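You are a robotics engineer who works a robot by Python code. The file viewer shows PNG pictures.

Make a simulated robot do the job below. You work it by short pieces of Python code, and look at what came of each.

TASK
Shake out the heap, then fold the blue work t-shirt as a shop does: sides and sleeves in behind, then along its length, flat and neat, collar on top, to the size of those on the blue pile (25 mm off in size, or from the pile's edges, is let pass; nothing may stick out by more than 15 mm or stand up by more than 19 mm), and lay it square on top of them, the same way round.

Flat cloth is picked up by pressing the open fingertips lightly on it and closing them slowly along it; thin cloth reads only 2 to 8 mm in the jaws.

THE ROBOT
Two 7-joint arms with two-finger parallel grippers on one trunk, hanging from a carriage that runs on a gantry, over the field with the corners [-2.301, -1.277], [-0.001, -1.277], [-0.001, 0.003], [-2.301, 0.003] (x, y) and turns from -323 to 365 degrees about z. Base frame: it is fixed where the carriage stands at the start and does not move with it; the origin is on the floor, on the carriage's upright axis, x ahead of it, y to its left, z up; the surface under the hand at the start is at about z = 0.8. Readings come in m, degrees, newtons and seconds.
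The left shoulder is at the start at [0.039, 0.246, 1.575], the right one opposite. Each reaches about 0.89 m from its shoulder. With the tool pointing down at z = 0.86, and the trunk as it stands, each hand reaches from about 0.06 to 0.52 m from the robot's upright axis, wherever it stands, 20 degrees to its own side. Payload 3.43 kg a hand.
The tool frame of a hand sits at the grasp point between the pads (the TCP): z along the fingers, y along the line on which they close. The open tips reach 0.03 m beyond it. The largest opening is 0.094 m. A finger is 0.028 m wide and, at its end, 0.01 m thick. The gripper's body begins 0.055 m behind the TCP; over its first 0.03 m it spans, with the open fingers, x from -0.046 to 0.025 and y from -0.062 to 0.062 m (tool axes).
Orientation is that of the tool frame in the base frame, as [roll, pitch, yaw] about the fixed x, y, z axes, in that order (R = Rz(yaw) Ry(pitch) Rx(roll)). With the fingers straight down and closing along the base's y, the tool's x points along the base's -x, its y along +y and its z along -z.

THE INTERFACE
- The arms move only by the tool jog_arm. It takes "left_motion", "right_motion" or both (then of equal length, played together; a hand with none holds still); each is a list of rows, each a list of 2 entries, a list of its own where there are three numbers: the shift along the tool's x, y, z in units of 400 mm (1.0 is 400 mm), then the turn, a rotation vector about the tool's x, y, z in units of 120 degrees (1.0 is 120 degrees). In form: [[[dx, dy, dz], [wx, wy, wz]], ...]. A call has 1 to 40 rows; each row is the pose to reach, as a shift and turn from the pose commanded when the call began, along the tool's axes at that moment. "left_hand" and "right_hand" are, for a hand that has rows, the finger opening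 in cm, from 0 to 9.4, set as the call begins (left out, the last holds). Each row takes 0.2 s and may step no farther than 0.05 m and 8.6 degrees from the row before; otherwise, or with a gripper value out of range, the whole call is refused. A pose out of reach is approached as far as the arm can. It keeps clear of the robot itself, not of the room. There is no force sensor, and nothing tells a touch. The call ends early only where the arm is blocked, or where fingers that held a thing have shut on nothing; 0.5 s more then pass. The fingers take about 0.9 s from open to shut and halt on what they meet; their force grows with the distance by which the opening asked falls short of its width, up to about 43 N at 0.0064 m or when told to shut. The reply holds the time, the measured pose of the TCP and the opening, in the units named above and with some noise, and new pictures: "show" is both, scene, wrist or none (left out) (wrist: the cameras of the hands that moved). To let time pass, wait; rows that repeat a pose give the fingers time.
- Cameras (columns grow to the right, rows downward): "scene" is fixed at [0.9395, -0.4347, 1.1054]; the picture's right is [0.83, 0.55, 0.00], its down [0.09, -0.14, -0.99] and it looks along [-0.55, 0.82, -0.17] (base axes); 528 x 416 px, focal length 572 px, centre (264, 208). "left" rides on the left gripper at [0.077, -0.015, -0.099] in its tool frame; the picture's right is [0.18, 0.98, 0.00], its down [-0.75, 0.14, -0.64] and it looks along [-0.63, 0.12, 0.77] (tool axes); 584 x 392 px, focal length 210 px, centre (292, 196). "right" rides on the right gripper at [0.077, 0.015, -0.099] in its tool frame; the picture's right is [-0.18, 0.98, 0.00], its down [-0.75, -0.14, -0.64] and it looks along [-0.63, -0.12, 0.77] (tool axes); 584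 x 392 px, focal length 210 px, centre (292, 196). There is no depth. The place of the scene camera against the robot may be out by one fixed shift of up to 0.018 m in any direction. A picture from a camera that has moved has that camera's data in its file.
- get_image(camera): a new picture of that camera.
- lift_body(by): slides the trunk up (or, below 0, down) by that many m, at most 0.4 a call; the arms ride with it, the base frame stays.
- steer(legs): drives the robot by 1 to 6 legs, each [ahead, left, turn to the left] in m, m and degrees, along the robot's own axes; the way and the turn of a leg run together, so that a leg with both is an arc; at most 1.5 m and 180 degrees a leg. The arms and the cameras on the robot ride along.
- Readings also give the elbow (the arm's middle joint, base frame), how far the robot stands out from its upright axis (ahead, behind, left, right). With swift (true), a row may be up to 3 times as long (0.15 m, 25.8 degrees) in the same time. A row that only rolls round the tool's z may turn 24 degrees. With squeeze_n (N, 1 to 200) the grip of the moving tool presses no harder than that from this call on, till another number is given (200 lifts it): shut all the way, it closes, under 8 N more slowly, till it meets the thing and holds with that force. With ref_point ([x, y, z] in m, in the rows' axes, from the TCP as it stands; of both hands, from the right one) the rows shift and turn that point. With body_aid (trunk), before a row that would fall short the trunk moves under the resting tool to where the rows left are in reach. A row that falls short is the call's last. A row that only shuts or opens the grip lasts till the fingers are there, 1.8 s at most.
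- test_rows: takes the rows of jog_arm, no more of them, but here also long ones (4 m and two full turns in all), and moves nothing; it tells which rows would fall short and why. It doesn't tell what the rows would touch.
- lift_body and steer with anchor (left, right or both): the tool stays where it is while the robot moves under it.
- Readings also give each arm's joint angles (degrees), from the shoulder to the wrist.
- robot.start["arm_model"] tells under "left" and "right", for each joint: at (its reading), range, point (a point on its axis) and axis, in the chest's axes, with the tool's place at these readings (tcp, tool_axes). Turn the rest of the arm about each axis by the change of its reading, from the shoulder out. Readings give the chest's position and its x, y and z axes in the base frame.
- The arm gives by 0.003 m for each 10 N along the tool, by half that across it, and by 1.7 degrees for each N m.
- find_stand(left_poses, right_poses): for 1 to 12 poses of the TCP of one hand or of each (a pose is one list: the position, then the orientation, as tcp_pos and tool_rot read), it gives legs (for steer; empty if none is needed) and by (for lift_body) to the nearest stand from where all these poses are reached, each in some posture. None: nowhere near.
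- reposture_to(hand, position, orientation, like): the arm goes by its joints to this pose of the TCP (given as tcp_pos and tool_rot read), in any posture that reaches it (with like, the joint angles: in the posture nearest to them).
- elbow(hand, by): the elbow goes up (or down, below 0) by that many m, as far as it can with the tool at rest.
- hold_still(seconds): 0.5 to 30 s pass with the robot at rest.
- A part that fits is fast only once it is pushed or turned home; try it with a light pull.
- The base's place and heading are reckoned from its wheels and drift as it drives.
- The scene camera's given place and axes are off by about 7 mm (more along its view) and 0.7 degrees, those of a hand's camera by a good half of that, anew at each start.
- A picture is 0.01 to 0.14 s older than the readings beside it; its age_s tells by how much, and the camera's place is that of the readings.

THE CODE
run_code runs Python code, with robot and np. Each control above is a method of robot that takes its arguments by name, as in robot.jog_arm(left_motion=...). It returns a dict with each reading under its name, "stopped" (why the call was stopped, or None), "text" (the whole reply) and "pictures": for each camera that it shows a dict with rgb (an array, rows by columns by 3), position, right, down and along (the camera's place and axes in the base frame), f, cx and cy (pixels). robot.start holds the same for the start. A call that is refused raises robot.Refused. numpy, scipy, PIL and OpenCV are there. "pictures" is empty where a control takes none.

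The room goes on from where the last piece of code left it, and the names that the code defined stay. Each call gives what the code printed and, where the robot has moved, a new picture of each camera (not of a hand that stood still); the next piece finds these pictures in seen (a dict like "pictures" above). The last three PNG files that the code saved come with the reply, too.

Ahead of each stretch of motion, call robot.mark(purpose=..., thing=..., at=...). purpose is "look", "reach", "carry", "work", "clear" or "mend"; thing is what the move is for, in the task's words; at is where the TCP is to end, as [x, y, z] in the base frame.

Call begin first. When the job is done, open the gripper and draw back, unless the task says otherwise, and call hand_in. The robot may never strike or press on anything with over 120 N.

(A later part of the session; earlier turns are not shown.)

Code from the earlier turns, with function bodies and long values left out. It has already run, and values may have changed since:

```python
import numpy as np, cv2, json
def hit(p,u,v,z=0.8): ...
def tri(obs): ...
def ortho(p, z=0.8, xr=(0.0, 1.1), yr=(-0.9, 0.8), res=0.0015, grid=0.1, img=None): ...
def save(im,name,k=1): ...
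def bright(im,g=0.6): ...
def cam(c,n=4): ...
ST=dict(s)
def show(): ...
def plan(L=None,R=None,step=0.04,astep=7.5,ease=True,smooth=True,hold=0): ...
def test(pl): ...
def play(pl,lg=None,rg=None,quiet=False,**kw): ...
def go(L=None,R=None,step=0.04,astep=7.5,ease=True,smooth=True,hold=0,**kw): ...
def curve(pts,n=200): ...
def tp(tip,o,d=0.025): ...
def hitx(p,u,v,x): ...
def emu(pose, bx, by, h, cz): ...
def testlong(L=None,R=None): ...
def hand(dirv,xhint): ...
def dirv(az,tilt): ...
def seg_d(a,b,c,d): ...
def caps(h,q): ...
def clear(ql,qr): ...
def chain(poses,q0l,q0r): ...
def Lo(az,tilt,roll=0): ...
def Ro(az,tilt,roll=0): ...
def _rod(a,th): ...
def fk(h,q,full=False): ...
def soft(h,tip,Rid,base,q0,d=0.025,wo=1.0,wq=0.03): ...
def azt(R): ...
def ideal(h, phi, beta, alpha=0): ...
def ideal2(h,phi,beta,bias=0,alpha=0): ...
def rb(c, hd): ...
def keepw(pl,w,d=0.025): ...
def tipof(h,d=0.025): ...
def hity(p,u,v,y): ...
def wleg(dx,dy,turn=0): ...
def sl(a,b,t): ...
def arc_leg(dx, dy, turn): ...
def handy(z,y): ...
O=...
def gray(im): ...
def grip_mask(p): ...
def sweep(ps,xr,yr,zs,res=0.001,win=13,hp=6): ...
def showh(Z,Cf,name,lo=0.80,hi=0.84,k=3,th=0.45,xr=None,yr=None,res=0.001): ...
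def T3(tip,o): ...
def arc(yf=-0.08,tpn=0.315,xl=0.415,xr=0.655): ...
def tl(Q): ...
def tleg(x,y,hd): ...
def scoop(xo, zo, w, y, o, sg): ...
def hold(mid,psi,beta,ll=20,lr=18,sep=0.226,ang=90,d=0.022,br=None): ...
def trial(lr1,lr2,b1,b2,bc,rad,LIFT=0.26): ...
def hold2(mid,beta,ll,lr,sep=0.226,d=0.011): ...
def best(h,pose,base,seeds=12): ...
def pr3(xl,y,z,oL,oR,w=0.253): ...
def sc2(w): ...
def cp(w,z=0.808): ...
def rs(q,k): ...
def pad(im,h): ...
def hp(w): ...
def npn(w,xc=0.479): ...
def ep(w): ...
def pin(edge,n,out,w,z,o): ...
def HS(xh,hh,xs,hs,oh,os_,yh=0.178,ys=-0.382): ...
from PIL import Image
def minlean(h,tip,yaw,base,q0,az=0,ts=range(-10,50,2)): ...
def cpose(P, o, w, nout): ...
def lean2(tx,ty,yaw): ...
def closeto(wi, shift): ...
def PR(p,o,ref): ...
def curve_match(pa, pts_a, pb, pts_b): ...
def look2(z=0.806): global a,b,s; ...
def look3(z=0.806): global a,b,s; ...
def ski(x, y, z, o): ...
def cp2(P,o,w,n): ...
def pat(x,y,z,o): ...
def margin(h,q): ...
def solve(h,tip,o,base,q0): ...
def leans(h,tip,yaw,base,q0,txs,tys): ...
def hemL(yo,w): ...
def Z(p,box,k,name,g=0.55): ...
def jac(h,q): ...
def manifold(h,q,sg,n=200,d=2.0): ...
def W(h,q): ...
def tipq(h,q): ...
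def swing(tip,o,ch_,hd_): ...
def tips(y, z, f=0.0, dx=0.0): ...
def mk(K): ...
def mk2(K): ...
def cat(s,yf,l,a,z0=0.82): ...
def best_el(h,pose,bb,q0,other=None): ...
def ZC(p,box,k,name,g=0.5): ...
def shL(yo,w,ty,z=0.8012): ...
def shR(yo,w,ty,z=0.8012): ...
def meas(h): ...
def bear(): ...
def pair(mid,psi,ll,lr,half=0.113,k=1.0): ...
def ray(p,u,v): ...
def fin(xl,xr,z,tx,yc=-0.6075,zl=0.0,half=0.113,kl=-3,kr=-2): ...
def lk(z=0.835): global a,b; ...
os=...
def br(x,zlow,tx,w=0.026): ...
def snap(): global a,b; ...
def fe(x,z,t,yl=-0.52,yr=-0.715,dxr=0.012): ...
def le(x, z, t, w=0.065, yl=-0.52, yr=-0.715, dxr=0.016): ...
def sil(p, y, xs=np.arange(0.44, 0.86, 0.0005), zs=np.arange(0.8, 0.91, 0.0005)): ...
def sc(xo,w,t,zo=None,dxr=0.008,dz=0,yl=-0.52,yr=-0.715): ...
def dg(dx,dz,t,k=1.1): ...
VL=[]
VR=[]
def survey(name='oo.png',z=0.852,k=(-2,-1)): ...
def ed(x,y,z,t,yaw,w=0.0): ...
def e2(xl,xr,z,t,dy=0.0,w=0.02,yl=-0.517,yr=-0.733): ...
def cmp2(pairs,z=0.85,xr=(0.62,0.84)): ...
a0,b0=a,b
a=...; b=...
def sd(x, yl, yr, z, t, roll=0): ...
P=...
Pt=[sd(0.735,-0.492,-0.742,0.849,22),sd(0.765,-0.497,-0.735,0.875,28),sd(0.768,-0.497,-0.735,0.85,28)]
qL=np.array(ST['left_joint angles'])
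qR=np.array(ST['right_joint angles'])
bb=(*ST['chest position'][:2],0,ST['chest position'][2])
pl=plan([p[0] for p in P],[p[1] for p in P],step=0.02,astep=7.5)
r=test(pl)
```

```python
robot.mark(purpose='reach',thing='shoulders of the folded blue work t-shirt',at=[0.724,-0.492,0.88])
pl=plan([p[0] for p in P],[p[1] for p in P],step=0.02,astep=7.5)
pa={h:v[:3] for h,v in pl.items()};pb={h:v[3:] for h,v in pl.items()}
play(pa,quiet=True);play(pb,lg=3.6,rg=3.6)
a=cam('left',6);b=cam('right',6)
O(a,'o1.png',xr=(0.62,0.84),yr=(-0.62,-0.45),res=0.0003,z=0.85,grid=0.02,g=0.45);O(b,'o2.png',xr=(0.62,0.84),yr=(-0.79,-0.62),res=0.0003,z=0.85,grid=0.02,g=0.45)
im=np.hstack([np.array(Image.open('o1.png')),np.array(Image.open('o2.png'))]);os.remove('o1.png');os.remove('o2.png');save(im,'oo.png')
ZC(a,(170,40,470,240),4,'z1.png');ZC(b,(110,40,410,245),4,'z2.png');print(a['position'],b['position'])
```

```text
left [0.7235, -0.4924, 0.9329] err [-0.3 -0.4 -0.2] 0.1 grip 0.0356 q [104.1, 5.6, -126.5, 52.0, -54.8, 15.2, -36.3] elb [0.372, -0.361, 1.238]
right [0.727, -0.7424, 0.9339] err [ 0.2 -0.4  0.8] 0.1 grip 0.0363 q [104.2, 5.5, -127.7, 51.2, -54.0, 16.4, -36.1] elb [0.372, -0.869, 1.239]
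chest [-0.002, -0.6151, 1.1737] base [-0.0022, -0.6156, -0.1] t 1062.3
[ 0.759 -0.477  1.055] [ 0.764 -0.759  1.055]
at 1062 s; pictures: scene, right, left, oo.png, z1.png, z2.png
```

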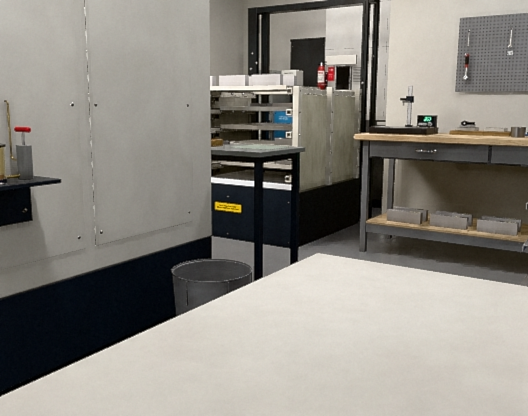

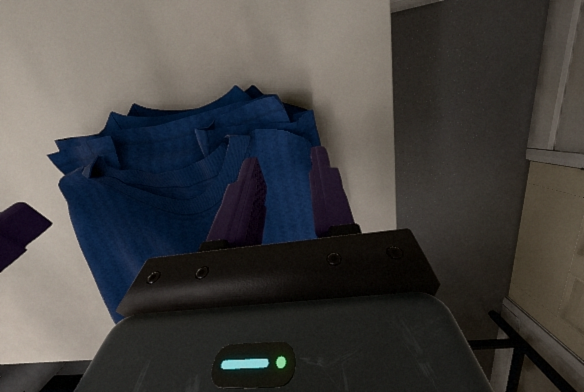

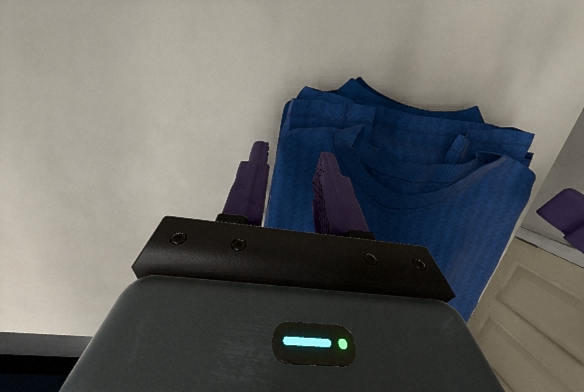

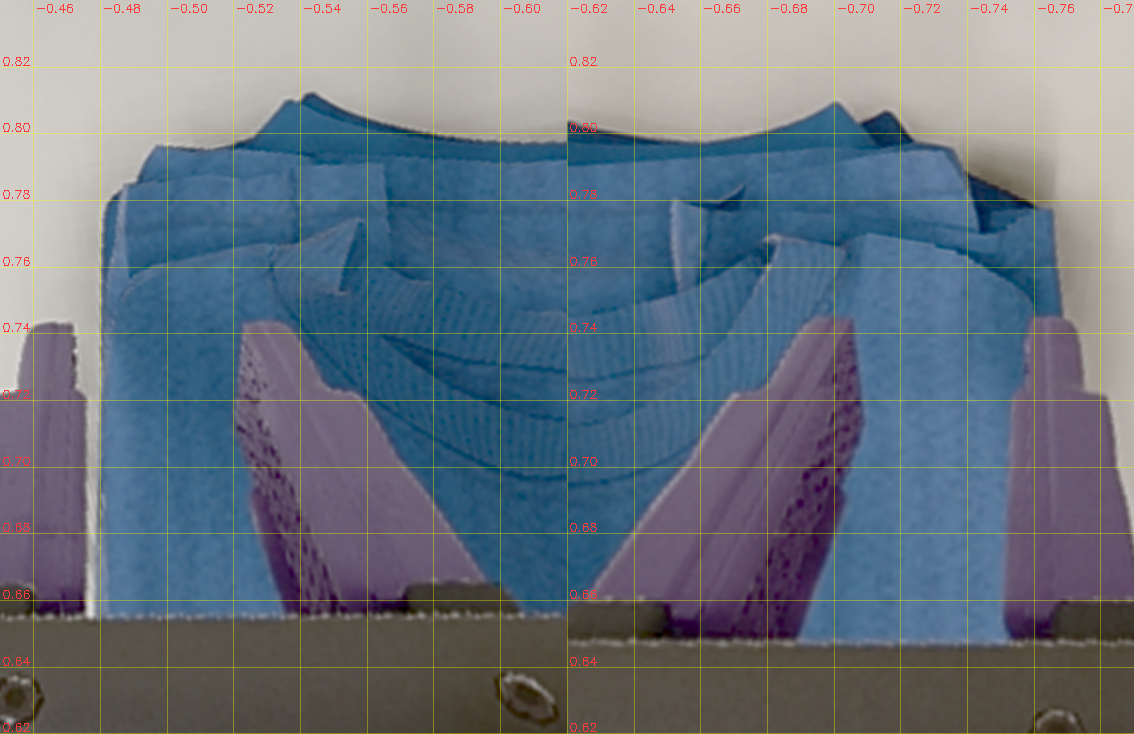

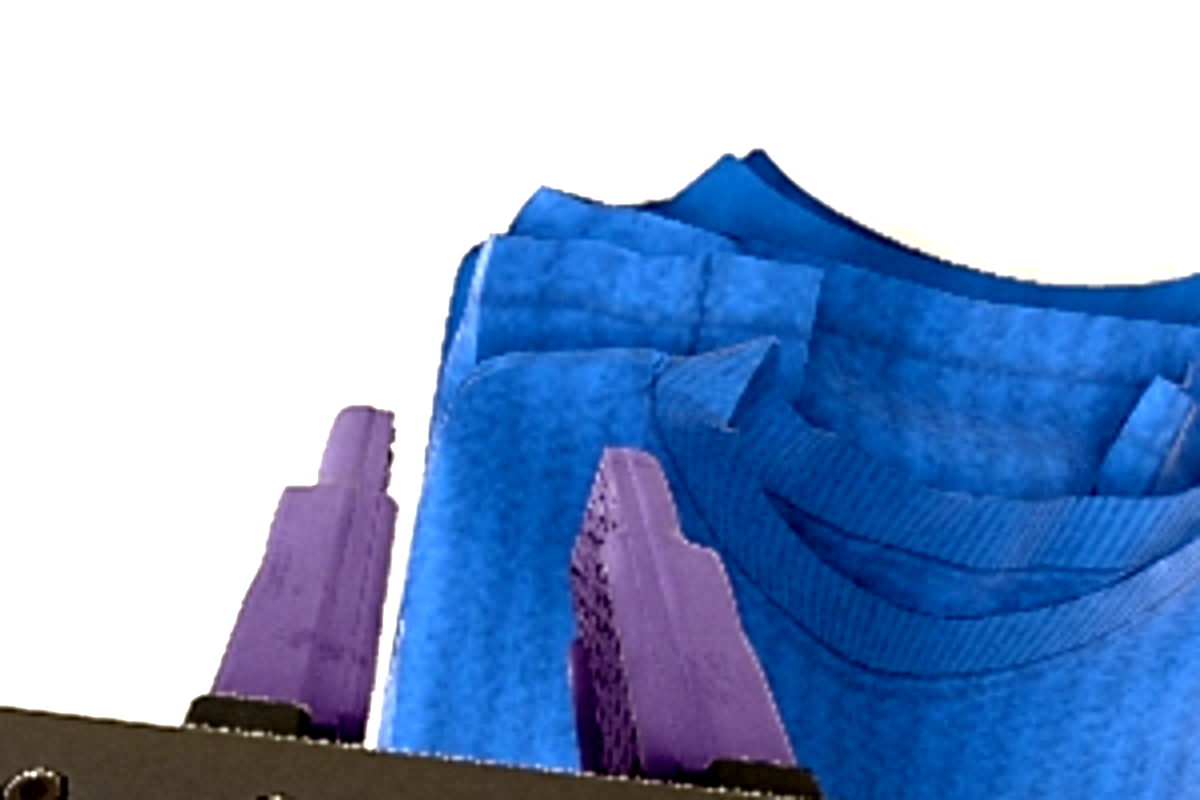

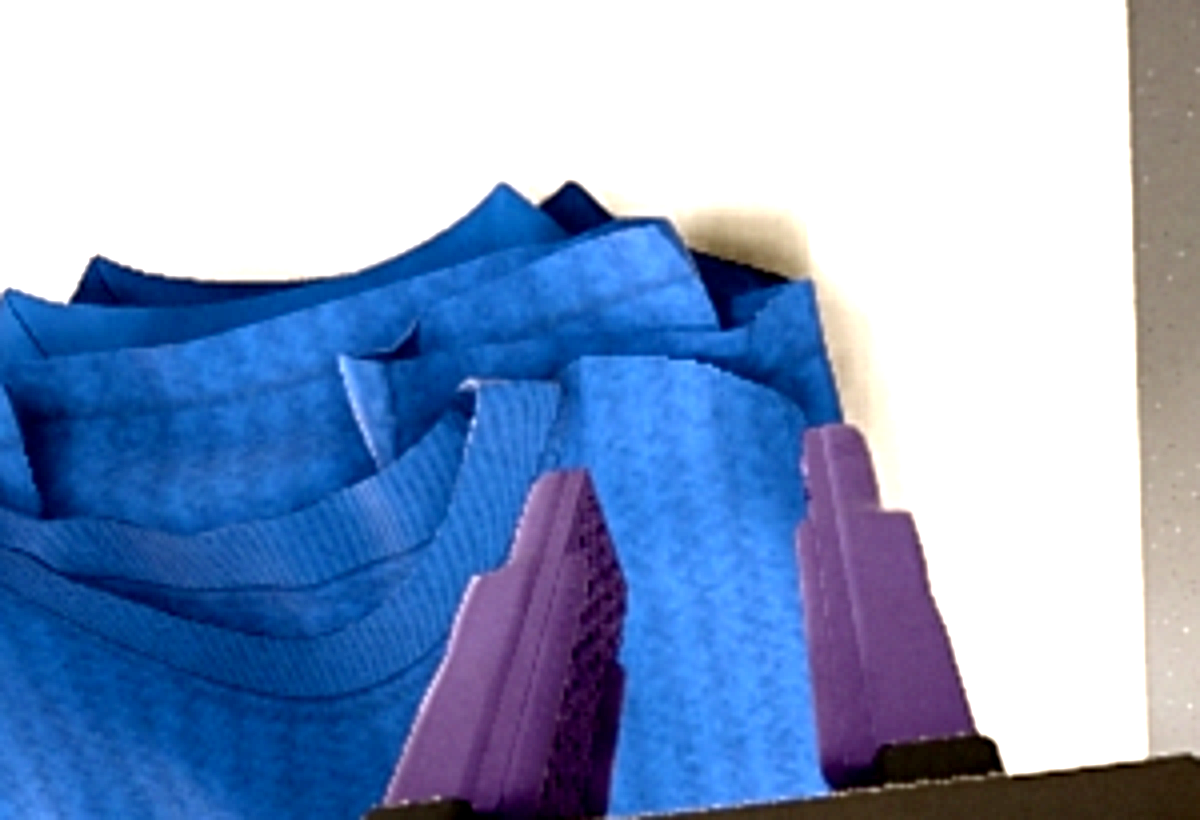

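```python
def sp(ol,wl,or_,wr,zl=0.8458,zr=0.8478,x=0.733,t=21):
    k=0.014*np.sin(np.radians(t))
    return T3(np.array([x,ol-wl/2,zl+k]),lean2(t,0,-180)),T3(np.array([x+0.004,or_+wr/2,zr+k]),lean2(t,0,180))
l,r_=sp(-0.476,0.036,-0.763,0.036)
pl=plan([l],[r_],step=0.014,hold=1);r=test(pl)
def pic3():
    global a,b
    a=cam('left',3);b=cam('right',3)
    ZC(a,(215,95,385,225),3,'z1.png');ZC(b,(200,95,370,225),3,'z2.png')
    im=np.hstack([np.array(Image.open('z1.png')),np.array(Image.open('z2.png'))]);os.remove('z1.png');os.remove('z2.png');return im
if 'every row' in r['text']:
    play(pl);ims=[pic3()]
    robot.mark(purpose='work',thing='draw the collar half of the blue work t-shirt out over the hem',at=[0.755,-0.50,0.88])
    for k in[(-0.487,0.024,-0.752,0.024),(-0.495,0.015,-0.744,0.015)]:
        l,r_=sp(*k);go([l],[r_],step=0.02,hold=1,lg=k[1]*100,rg=k[3]*100,quiet=True);ims.append(pic3())
    show();save(np.vstack(ims),'zz.png')
```

```text
6 rows: every row is in reach
left [0.7222, -0.4946, 0.8804] err [-0.  -0.6  1.6] 0.2 grip 0.0354 q [97.2, 4.7, -124.0, 47.3, -54.2, 12.0, -39.2] elb [0.377, -0.367, 1.2]
right [0.7267, -0.745, 0.8813] err [0.5 0.  0.5] 0.4 grip 0.0363 q [98.6, 4.7, -128.6, 48.2, -50.8, 14.9, -36.7] elb [0.377, -0.865, 1.207]
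chest [-0.0019, -0.6151, 1.1749] base [-0.0022, -0.6156, -0.1] t 1063.9
left [0.722, -0.5027, 0.8806] err [-0.2 -0.2  1.8] 0.4 grip 0.0141 q [97.1, 3.9, -123.8, 47.2, -54.2, 11.4, -38.6] elb [0.377, -0.372, 1.2]
right [0.7261, -0.7357, 0.881] err [-0.1  0.8  0.2] 0.1 grip 0.0136 q [98.3, 3.2, -128.7, 46.9, -51.4, 15.3, -36.4] elb [0.377, -0.856, 1.205]
chest [-0.0018, -0.615, 1.1749] base [-0.0022, -0.6156, -0.1] t 1066.4
at 1066 s; pictures: scene, right, left, zz.png
```

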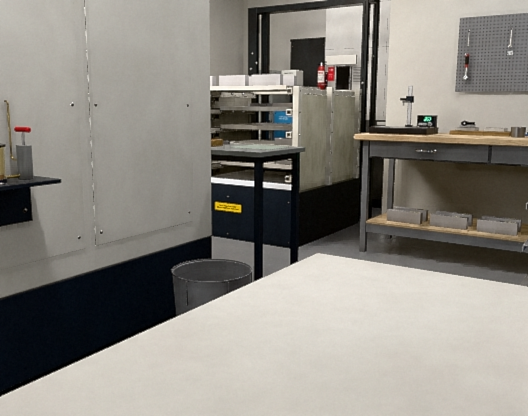

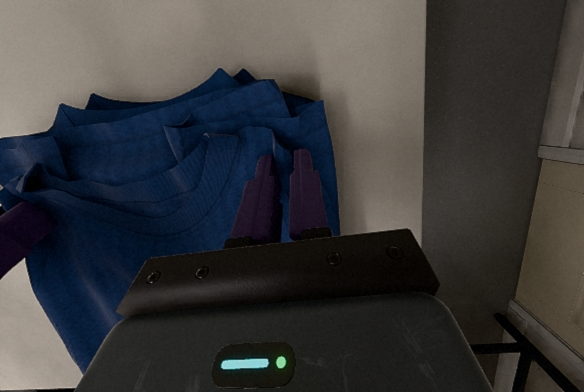

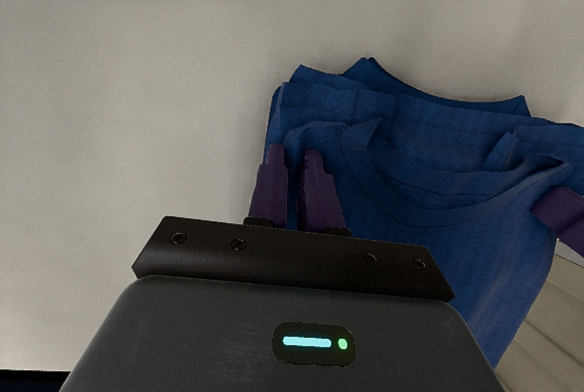

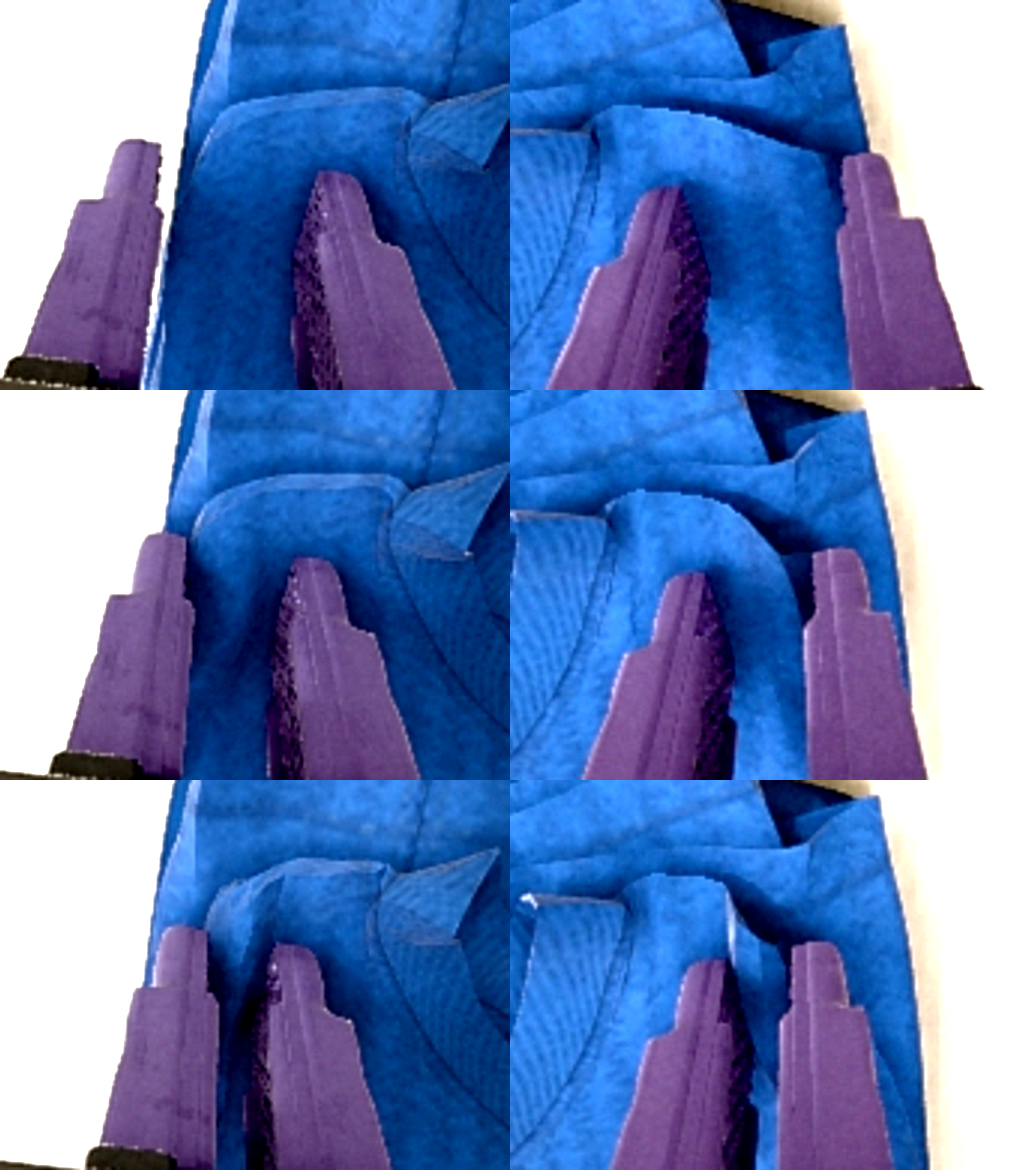

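```python
import inspect
bear()
```

```text
left rot err [-0.19 -0.3   0.03] tips [array([ 0.733, -0.496,  0.853]), array([ 0.733, -0.51 ,  0.853])]
right rot err [-0.  -0.  -0.1] tips [array([ 0.737, -0.729,  0.853]), array([ 0.737, -0.743,  0.853])]
at 1066 s; pictures: none, as the robot has not moved
```

```python
save(pic3(),'p.png')
save(np.hstack([bright(a['rgb'],0.6),bright(b['rgb'],0.6)]),'full.png')
show()
```

```text
left [0.722, -0.5027, 0.8806] err [-0.2 -0.2  1.8] 0.4 grip 0.0141 q [97.1, 3.9, -123.8, 47.2, -54.2, 11.4, -38.6] elb [0.377, -0.372, 1.2]
right [0.7261, -0.7357, 0.881] err [-0.1  0.8  0.2] 0.1 grip 0.0136 q [98.3, 3.2, -128.7, 46.9, -51.4, 15.3, -36.4] elb [0.377, -0.856, 1.205]
chest [-0.0018, -0.615, 1.1749] base [-0.0022, -0.6156, -0.1] t 1066.4
at 1066 s; pictures: p.png, full.png
```

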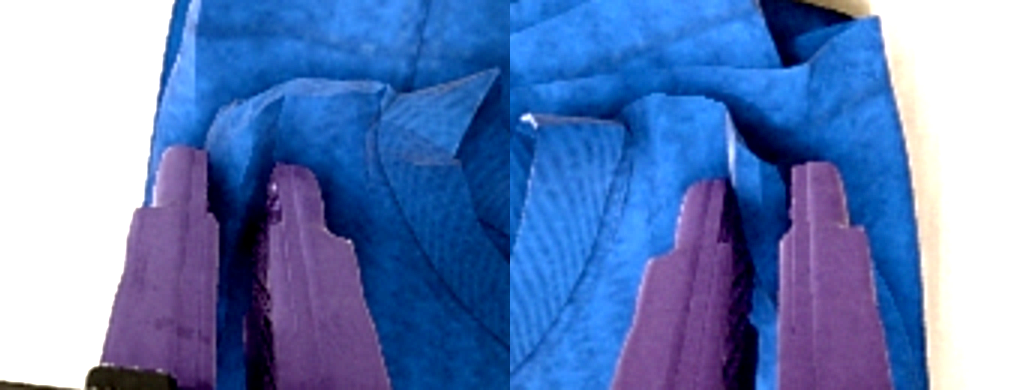

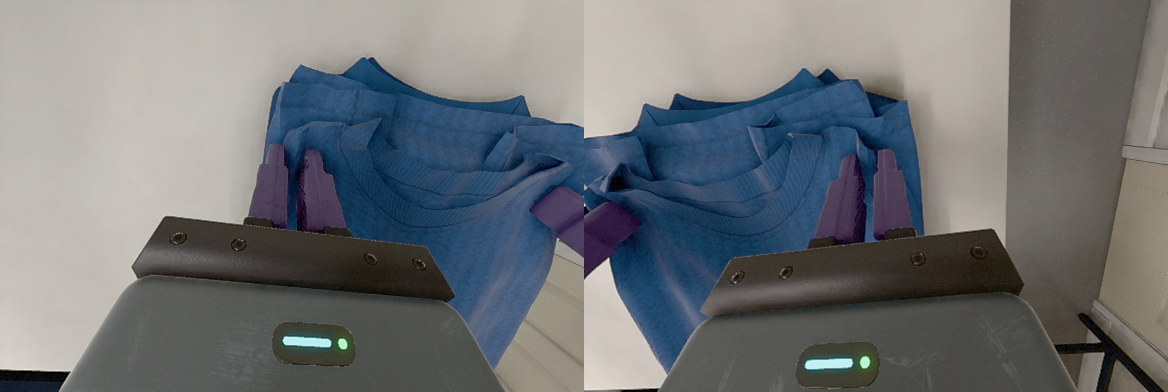

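```python
robot.mark(purpose='work',thing='blue work t-shirt (draw the collar half level with the hem)',at=[0.755,-0.503,0.89])
r=go([(None,None)],[(None,None)],hold=1,lg=0,rg=0,squeeze_n=15)
save(pic3(),'p.png')
l1,r1=sp(-0.495,0.015,-0.744,0.015,zl=0.8458+0.018,zr=0.8478+0.016,x=0.738,t=23)
pl=plan([l1],[r1],step=0.015);r=test(pl)
```

```text
left [0.7219, -0.5039, 0.8807] err [-0.3 -1.4  1.9] 0.5 grip 0.0051 q [97.0, 3.8, -123.7, 46.9, -54.2, 11.8, -38.8] elb [0.377, -0.372, 1.199]
right [0.7266, -0.736, 0.8816] err [0.4 0.5 0.8] 0.1 grip 0.0035 q [98.3, 3.0, -128.7, 46.6, -51.5, 15.4, -36.5] elb [0.377, -0.855, 1.205]
chest [-0.0018, -0.6152, 1.1749] base [-0.0022, -0.6156, -0.1] t 1068.0
2 rows: every row is in reach
at 1068 s; pictures: scene, right, left, p.png
```

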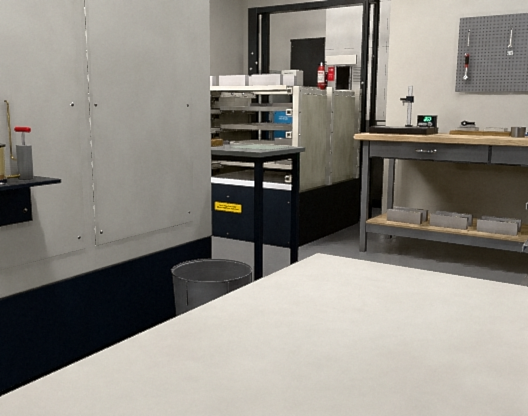

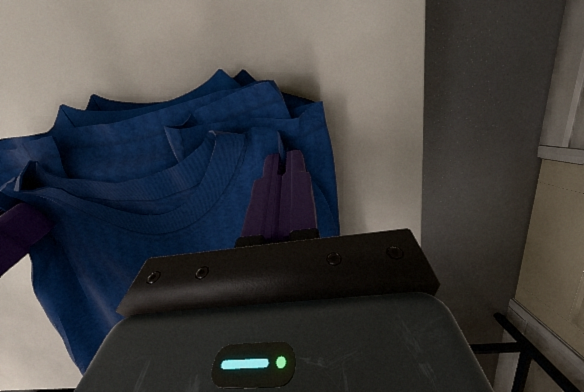

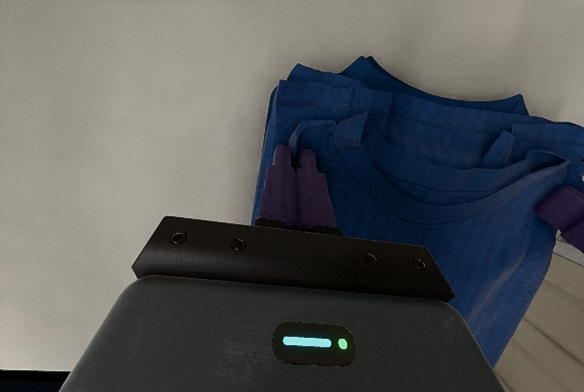

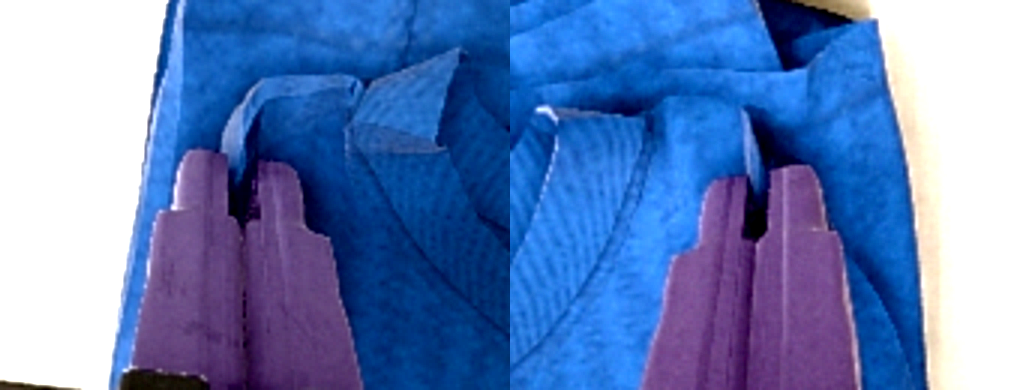

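```python
r=play(pl)
save(pic3(),'p.png')
save(np.hstack([bright(a['rgb'],0.6),bright(b['rgb'],0.6)]),'full.png')
```

```text
left [0.7255, -0.5033, 0.8966] err [-0.8 -0.8 -0.3] 0.2 grip 0.0048 q [98.6, 4.5, -123.2, 48.6, -54.5, 10.3, -38.5] elb [0.376, -0.3691, 1.209]
right [0.7302, -0.7361, 0.8971] err [-0.1  0.4  0.2] 0.3 grip 0.0035 q [100.0, 4.4, -127.7, 49.0, -51.3, 13.5, -35.9] elb [0.376, -0.862, 1.215]
chest [-0.0022, -0.6152, 1.1748] base [-0.0022, -0.6156, -0.1] t 1068.9
at 1069 s; pictures: scene, right, left, p.png, full.png
```

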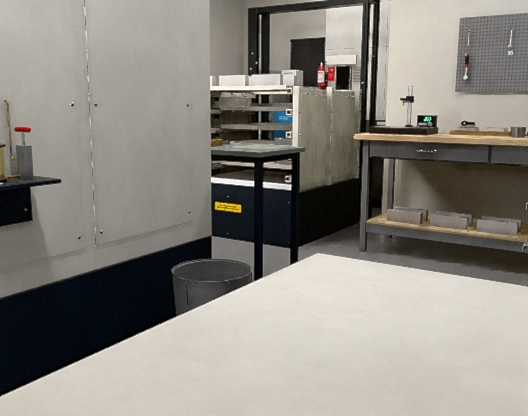

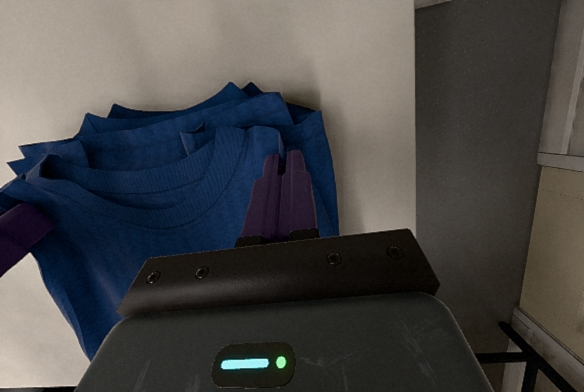

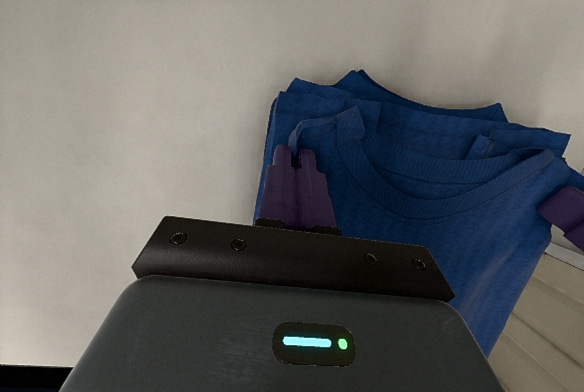

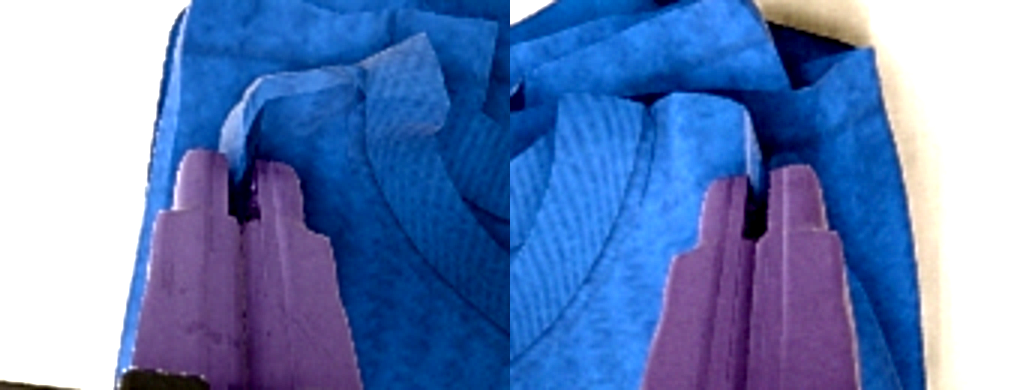

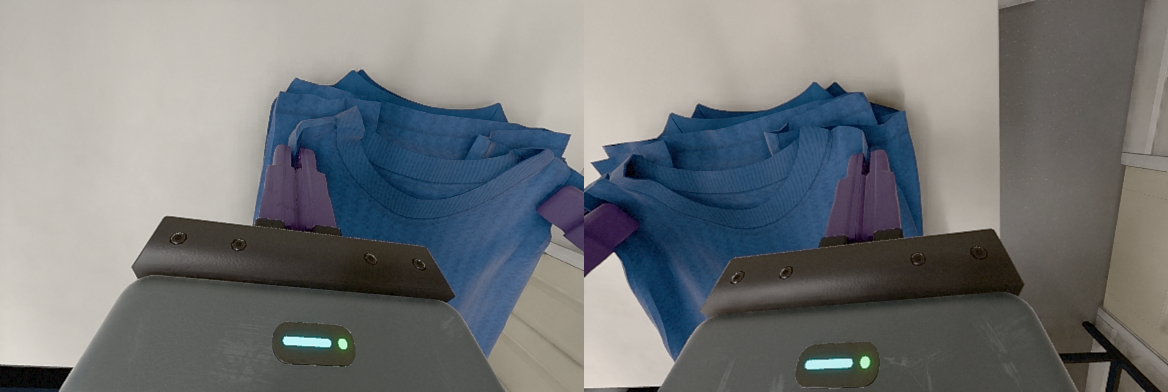

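```python
l2,r2=sp(-0.491,0.015,-0.741,0.015,zl=0.8458+0.024,zr=0.8478+0.022,x=0.755,t=26)
l3,r3=sp(-0.489,0.015,-0.739,0.015,zl=0.8458+0.016,zr=0.8478+0.014,x=0.767,t=28)
pl=plan([l2,l3],[r2,r3],step=0.008);r=test(pl)
if 'every row' in r['text']:
    r=play(pl)
    save(pic3(),'p.png')
    save(np.hstack([bright(a['rgb'],0.6),bright(b['rgb'],0.6)]),'full.png')
```

```text
5 rows: every row is in reach
left [0.7522, -0.4968, 0.895] err [-0.7 -0.3  0.1] 0.1 grip 0.0048 q [96.9, 3.8, -124.1, 44.7, -50.0, 7.8, -39.9] elb [0.377, -0.372, 1.198]
right [0.7567, -0.731, 0.8949] err [-0.2  0.5  0. ] 0.2 grip 0.0035 q [97.6, 1.8, -128.8, 43.1, -47.5, 11.4, -36.9] elb [0.377, -0.848, 1.2]
chest [-0.0023, -0.615, 1.1749] base [-0.0022, -0.6156, -0.1] t 1070.3
at 1071 s; pictures: scene, right, left, p.png, full.png
```

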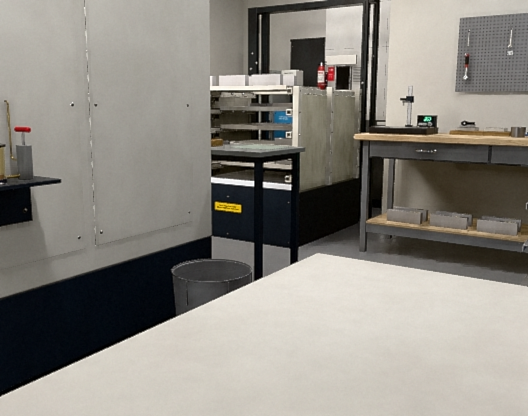

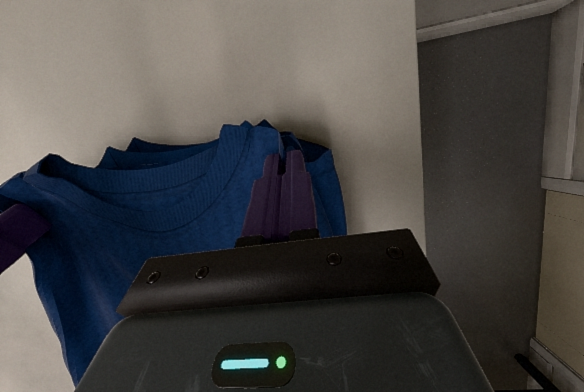

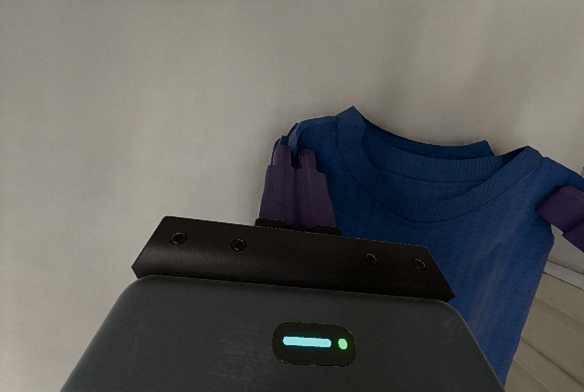

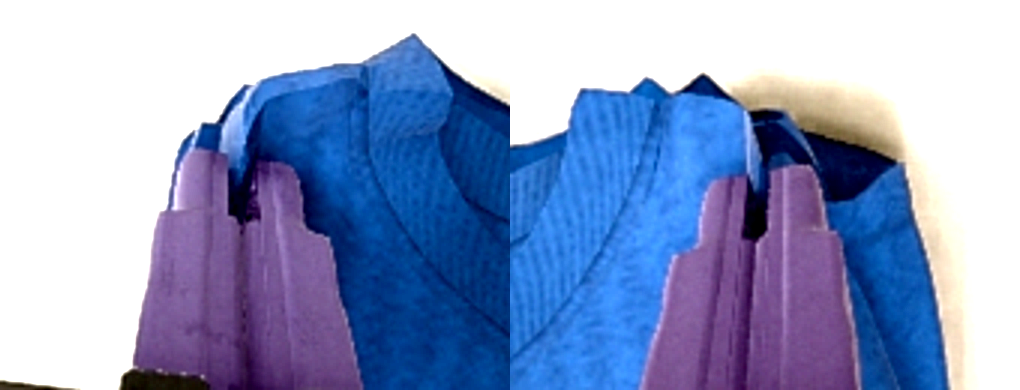

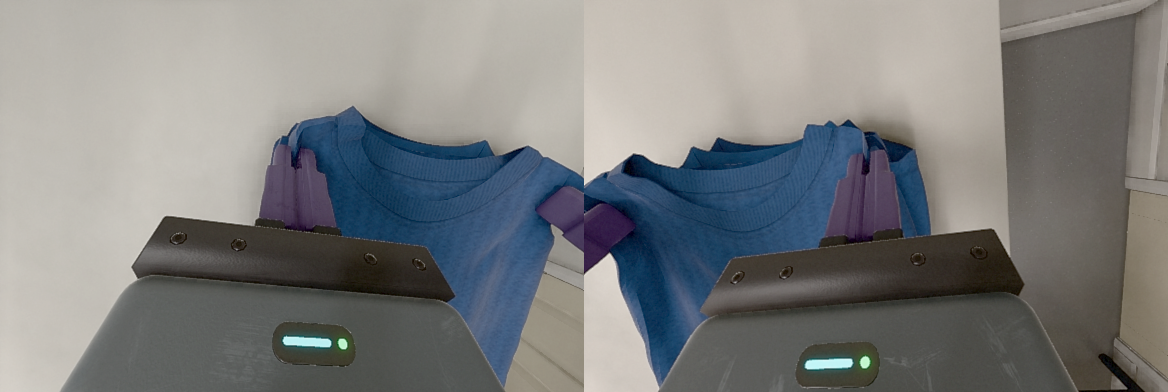

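```python
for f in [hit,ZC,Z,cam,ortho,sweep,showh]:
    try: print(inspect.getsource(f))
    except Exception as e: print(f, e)
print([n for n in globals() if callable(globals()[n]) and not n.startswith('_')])
ZC(a,(250,90,584,230),4,'za.png');ZC(b,(0,100,370,240),4,'zb.png')
```

```text
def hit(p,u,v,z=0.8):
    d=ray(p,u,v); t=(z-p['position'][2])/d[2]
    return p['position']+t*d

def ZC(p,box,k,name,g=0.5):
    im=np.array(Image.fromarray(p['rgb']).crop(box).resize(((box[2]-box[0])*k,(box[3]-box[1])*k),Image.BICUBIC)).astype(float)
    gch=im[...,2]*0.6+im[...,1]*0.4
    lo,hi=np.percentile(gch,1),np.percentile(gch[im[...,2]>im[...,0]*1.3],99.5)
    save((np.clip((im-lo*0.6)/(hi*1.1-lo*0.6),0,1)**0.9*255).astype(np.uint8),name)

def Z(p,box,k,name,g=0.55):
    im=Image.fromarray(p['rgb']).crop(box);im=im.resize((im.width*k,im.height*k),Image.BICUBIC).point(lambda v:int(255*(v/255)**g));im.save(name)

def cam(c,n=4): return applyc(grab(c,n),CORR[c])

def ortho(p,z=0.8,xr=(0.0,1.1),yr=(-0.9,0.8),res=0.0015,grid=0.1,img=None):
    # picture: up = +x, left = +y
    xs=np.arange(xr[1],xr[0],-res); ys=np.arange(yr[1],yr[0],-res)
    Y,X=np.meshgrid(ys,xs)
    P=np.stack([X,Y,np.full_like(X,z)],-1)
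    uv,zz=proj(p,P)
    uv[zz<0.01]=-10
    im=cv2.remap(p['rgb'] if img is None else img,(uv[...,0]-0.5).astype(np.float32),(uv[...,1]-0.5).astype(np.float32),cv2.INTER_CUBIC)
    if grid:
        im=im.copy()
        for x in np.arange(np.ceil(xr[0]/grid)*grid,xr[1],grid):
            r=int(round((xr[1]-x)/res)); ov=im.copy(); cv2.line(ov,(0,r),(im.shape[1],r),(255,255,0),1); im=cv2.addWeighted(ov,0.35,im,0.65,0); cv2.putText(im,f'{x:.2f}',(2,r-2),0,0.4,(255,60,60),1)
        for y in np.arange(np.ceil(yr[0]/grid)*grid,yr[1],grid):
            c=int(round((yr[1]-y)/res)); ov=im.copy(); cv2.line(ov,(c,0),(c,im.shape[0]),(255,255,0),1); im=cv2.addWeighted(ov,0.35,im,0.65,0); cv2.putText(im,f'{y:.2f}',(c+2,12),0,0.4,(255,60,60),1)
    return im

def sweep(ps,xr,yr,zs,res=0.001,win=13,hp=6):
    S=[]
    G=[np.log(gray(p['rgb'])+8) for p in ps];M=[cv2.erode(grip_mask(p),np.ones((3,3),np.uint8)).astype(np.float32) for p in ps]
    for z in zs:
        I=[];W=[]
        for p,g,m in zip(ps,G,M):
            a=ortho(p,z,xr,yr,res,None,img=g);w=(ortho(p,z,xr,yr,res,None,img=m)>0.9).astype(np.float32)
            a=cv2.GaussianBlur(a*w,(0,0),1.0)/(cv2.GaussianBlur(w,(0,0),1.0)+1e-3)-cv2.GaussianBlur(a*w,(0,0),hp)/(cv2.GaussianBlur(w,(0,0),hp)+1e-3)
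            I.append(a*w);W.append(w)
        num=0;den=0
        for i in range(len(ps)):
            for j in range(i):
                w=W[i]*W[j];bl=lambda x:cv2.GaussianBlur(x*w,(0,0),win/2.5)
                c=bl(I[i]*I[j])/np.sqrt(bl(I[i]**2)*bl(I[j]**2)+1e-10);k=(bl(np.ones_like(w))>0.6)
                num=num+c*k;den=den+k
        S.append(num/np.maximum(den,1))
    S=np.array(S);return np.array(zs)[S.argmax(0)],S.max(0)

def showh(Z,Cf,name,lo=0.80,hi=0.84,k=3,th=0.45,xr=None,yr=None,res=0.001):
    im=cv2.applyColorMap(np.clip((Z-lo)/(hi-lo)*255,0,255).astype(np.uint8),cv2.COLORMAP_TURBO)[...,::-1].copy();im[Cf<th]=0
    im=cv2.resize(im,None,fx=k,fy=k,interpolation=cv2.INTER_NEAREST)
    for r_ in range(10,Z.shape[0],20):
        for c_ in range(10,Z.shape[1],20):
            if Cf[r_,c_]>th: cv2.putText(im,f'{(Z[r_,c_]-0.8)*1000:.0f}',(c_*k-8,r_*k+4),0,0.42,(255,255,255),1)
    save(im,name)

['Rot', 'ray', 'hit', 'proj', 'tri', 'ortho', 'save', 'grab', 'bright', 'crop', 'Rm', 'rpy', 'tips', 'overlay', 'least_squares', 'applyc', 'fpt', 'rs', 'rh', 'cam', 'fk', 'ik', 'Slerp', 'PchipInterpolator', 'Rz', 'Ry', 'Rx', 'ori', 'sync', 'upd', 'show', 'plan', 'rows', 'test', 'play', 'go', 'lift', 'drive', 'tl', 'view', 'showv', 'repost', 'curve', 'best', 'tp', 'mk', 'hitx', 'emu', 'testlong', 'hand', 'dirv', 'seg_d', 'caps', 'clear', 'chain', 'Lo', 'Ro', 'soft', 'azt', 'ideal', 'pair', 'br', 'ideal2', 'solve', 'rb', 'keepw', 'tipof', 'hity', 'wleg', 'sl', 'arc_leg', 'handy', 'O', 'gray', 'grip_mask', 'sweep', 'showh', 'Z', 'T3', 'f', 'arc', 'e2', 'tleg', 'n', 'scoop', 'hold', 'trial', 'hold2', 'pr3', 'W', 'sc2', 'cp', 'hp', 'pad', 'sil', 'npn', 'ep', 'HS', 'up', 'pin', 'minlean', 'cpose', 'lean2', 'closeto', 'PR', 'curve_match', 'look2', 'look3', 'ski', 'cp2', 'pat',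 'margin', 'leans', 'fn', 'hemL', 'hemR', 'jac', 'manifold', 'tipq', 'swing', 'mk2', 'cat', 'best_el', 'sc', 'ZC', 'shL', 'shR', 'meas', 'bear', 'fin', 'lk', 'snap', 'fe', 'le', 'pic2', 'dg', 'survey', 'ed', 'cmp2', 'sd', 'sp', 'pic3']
at 1071 s; pictures: za.png, zb.png
```

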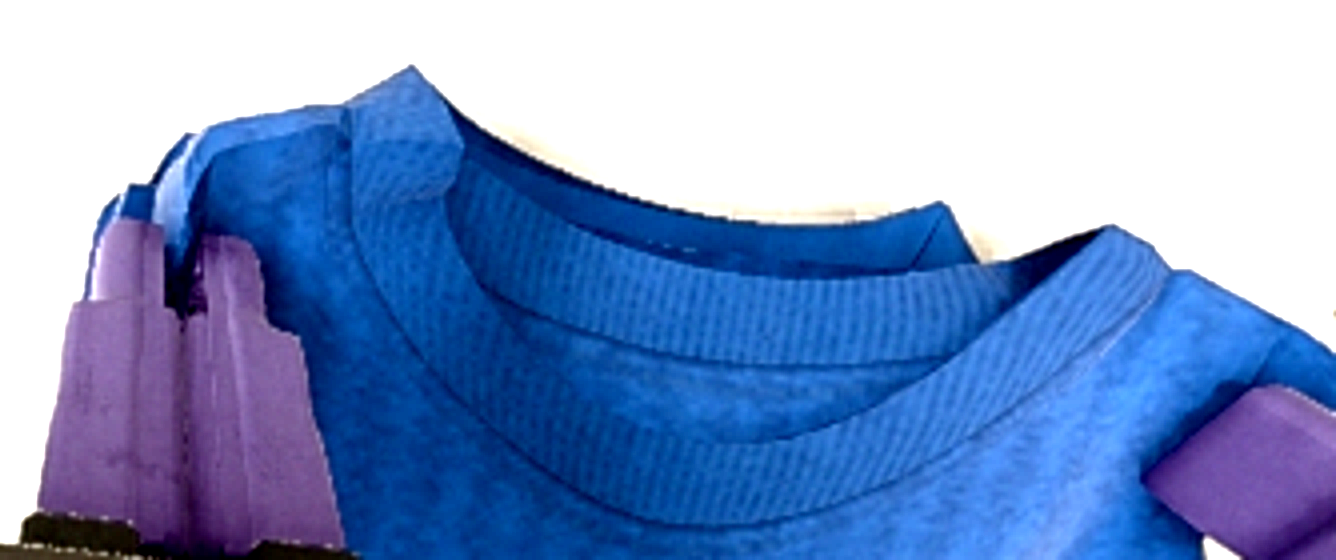

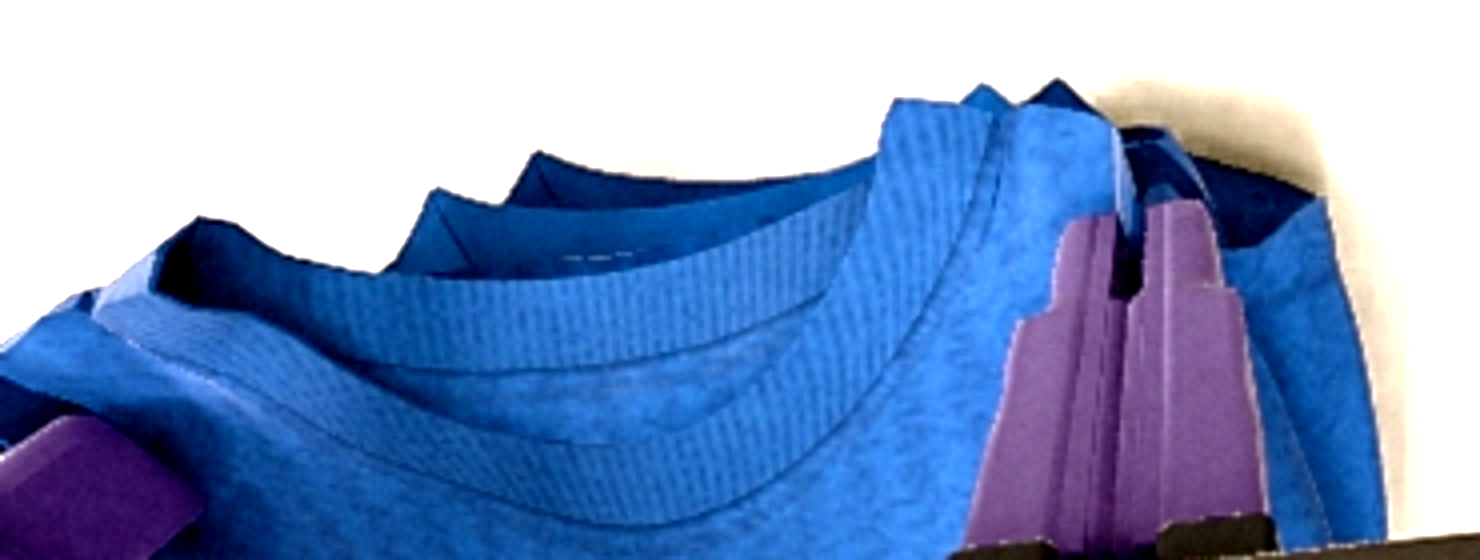

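```python
A=lambda u,v:(250+u/4,90+v/4);B=lambda u,v:(u/4,100+v/4)
def T(pa,pb):
    return tri([(a,*A(*pa)),(b,*B(*pb))])
try:
    print('collar L tip',T((412,66),(200,216)))
    print('collar R tip',T((1113,226),(897,99)))
    print('pile R tip',T((942,202),(982,85)))
    print('neck seam L',T((348,108),(92,300)))
    print('neck seam R',T((1170,272),(998,112)))
except Exception as e: print(e)
for z in(0.84,0.85):
    print(z,'hem R corner',hit(b,*B(1322,198),z).round(4),'hem R inner',hit(b,*B(1165,128),z).round(4),'hem L',hit(a,*A(130,186),z).round(4),hit(a,*A(190,134),z).round(4))
print('pile tips',hit(b,*B(982,85),0.835).round(4),hit(b,*B(437,189),0.835).round(4),hit(b,*B(1058,79),0.818).round(4),hit(b,*B(540,152),0.818).round(4))
```

```text
collar L tip (array([ 0.814, -0.534,  0.86 ]), [array([-0.4,  1.5]), array([-0.9, -1.2])])
collar R tip (array([ 0.81 , -0.686,  0.86 ]), [array([-0.7,  1.2]), array([-0.4, -1.3])])
pile R tip (array([ 0.817, -0.691,  0.818]), [array([-0.5,  1.1]), array([-0.3, -1.2])])
neck seam L (array([ 0.801, -0.521,  0.873]), [array([-0.7,  3.4]), array([-1.9, -2.6])])
neck seam R (array([ 0.804, -0.705,  0.86 ]), [array([-0.3,  0.5]), array([-0.2, -0.6])])
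0.84 hem R corner [ 0.778 -0.763  0.84 ] hem R inner [ 0.797 -0.733  0.84 ] hem L [ 0.786 -0.487  0.84 ] [ 0.799 -0.498  0.84 ]
0.85 hem R corner [ 0.778 -0.762  0.85 ] hem R inner [ 0.797 -0.734  0.85 ] hem L [ 0.786 -0.487  0.85 ] [ 0.797 -0.497  0.85 ]
pile tips [ 0.813 -0.696  0.835] [ 0.814 -0.564  0.835] [ 0.815 -0.709  0.818] [ 0.821 -0.577  0.818]
at 1071 s; pictures: none, as the robot has not moved
```

```python
l4,r4=sp(-0.4885,0.015,-0.7415,0.015,zl=0.8475,zr=0.8485,x=0.766,t=28)
pl=plan([l4],[r4],step=0.008);r=test(pl)
if 'every row' in r['text']:
    r=play(pl,quiet=True)
    robot.mark(purpose='clear',thing='blue work t-shirt',at=[0.75,-0.485,0.89])
    l5,r5=sp(-0.4715,0.026,-0.7585,0.026,zl=0.8495,zr=0.8505,x=0.766,t=28)
    pl=plan([l5],[r5],step=0.004,hold=1);r=test(pl)
    r=play(pl,lg=2.6,rg=2.6)
    save(pic3(),'p.png')
    save(np.hstack([bright(a['rgb'],0.6),bright(b['rgb'],0.6)]),'full.png')
    bear()
```

```text
2 rows: every row is in reach
5 rows: every row is in reach
left [0.7518, -0.4844, 0.883] err [-0.1  0.1  0.4] 0.1 grip 0.026 q [96.0, 5.6, -124.2, 45.9, -48.7, 6.7, -40.3] elb [0.378, -0.362, 1.193]
right [0.7562, -0.7448, 0.8842] err [0.3 0.7 0.6] 0.3 grip 0.0257 q [96.9, 3.9, -128.7, 44.8, -46.2, 10.2, -37.4] elb [0.377, -0.86, 1.1961]
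chest [-0.0021, -0.6149, 1.1748] base [-0.0022, -0.6156, -0.1] t 1072.7
left rot err [-0.09 -0.   -0.05] tips [array([ 0.766, -0.471,  0.857]), array([ 0.766, -0.497,  0.857])]
right rot err [ 0.26 -0.1  -0.16] tips [array([ 0.77 , -0.732,  0.858]), array([ 0.77 , -0.758,  0.858])]
at 1073 s; pictures: scene, right, left, p.png, full.png
```

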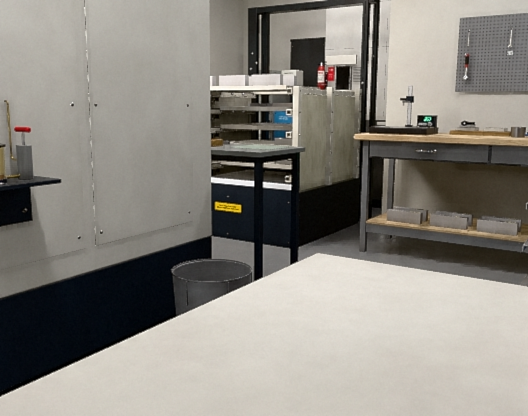

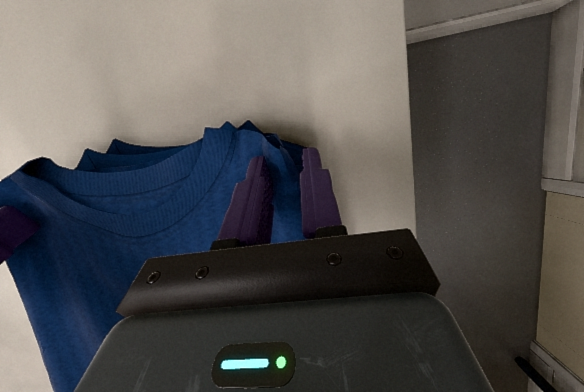

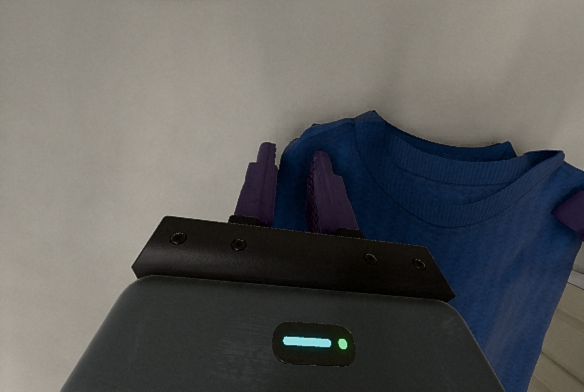

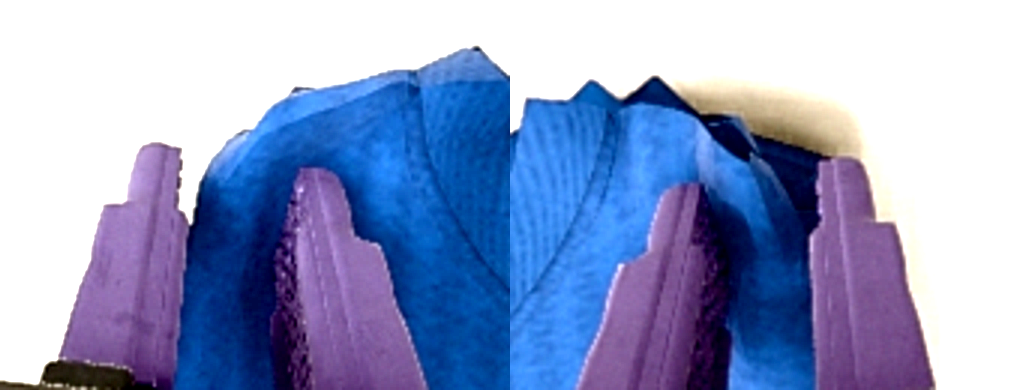

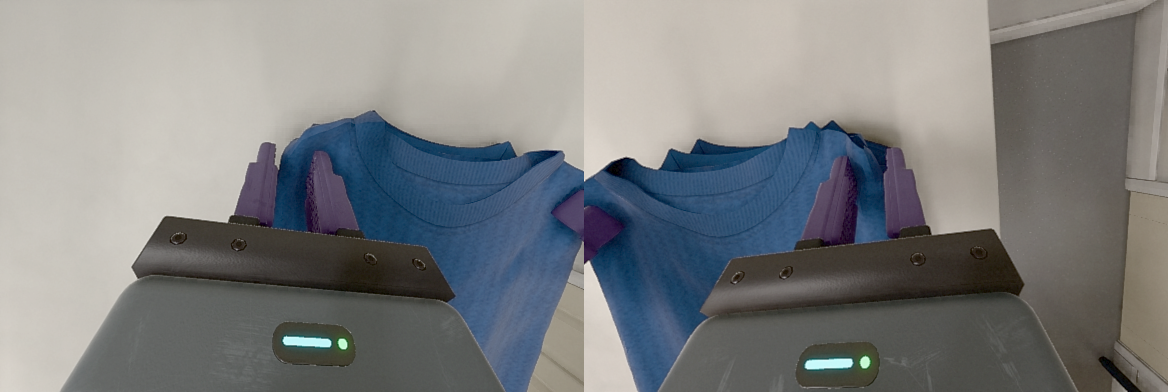

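```python
for i in range(-6,0):
    print(i,VL[i]['position'].round(3),VL[i]['along'].round(2),VR[i]['position'].round(3),VR[i]['along'].round(2))
l6,r6=sp(-0.4715,0.026,-0.7585,0.026,zl=0.90,zr=0.90,x=0.745,t=26)
l7,r7=fe(0.64,1.03,15)
pl=plan([l6,l7],[r6,r7]);r=test(pl)
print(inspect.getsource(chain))
```

```text
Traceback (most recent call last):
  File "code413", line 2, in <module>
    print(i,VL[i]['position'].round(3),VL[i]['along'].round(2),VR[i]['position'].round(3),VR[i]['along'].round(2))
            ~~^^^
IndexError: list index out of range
at 1073 s; pictures: none, as the robot has not moved
```

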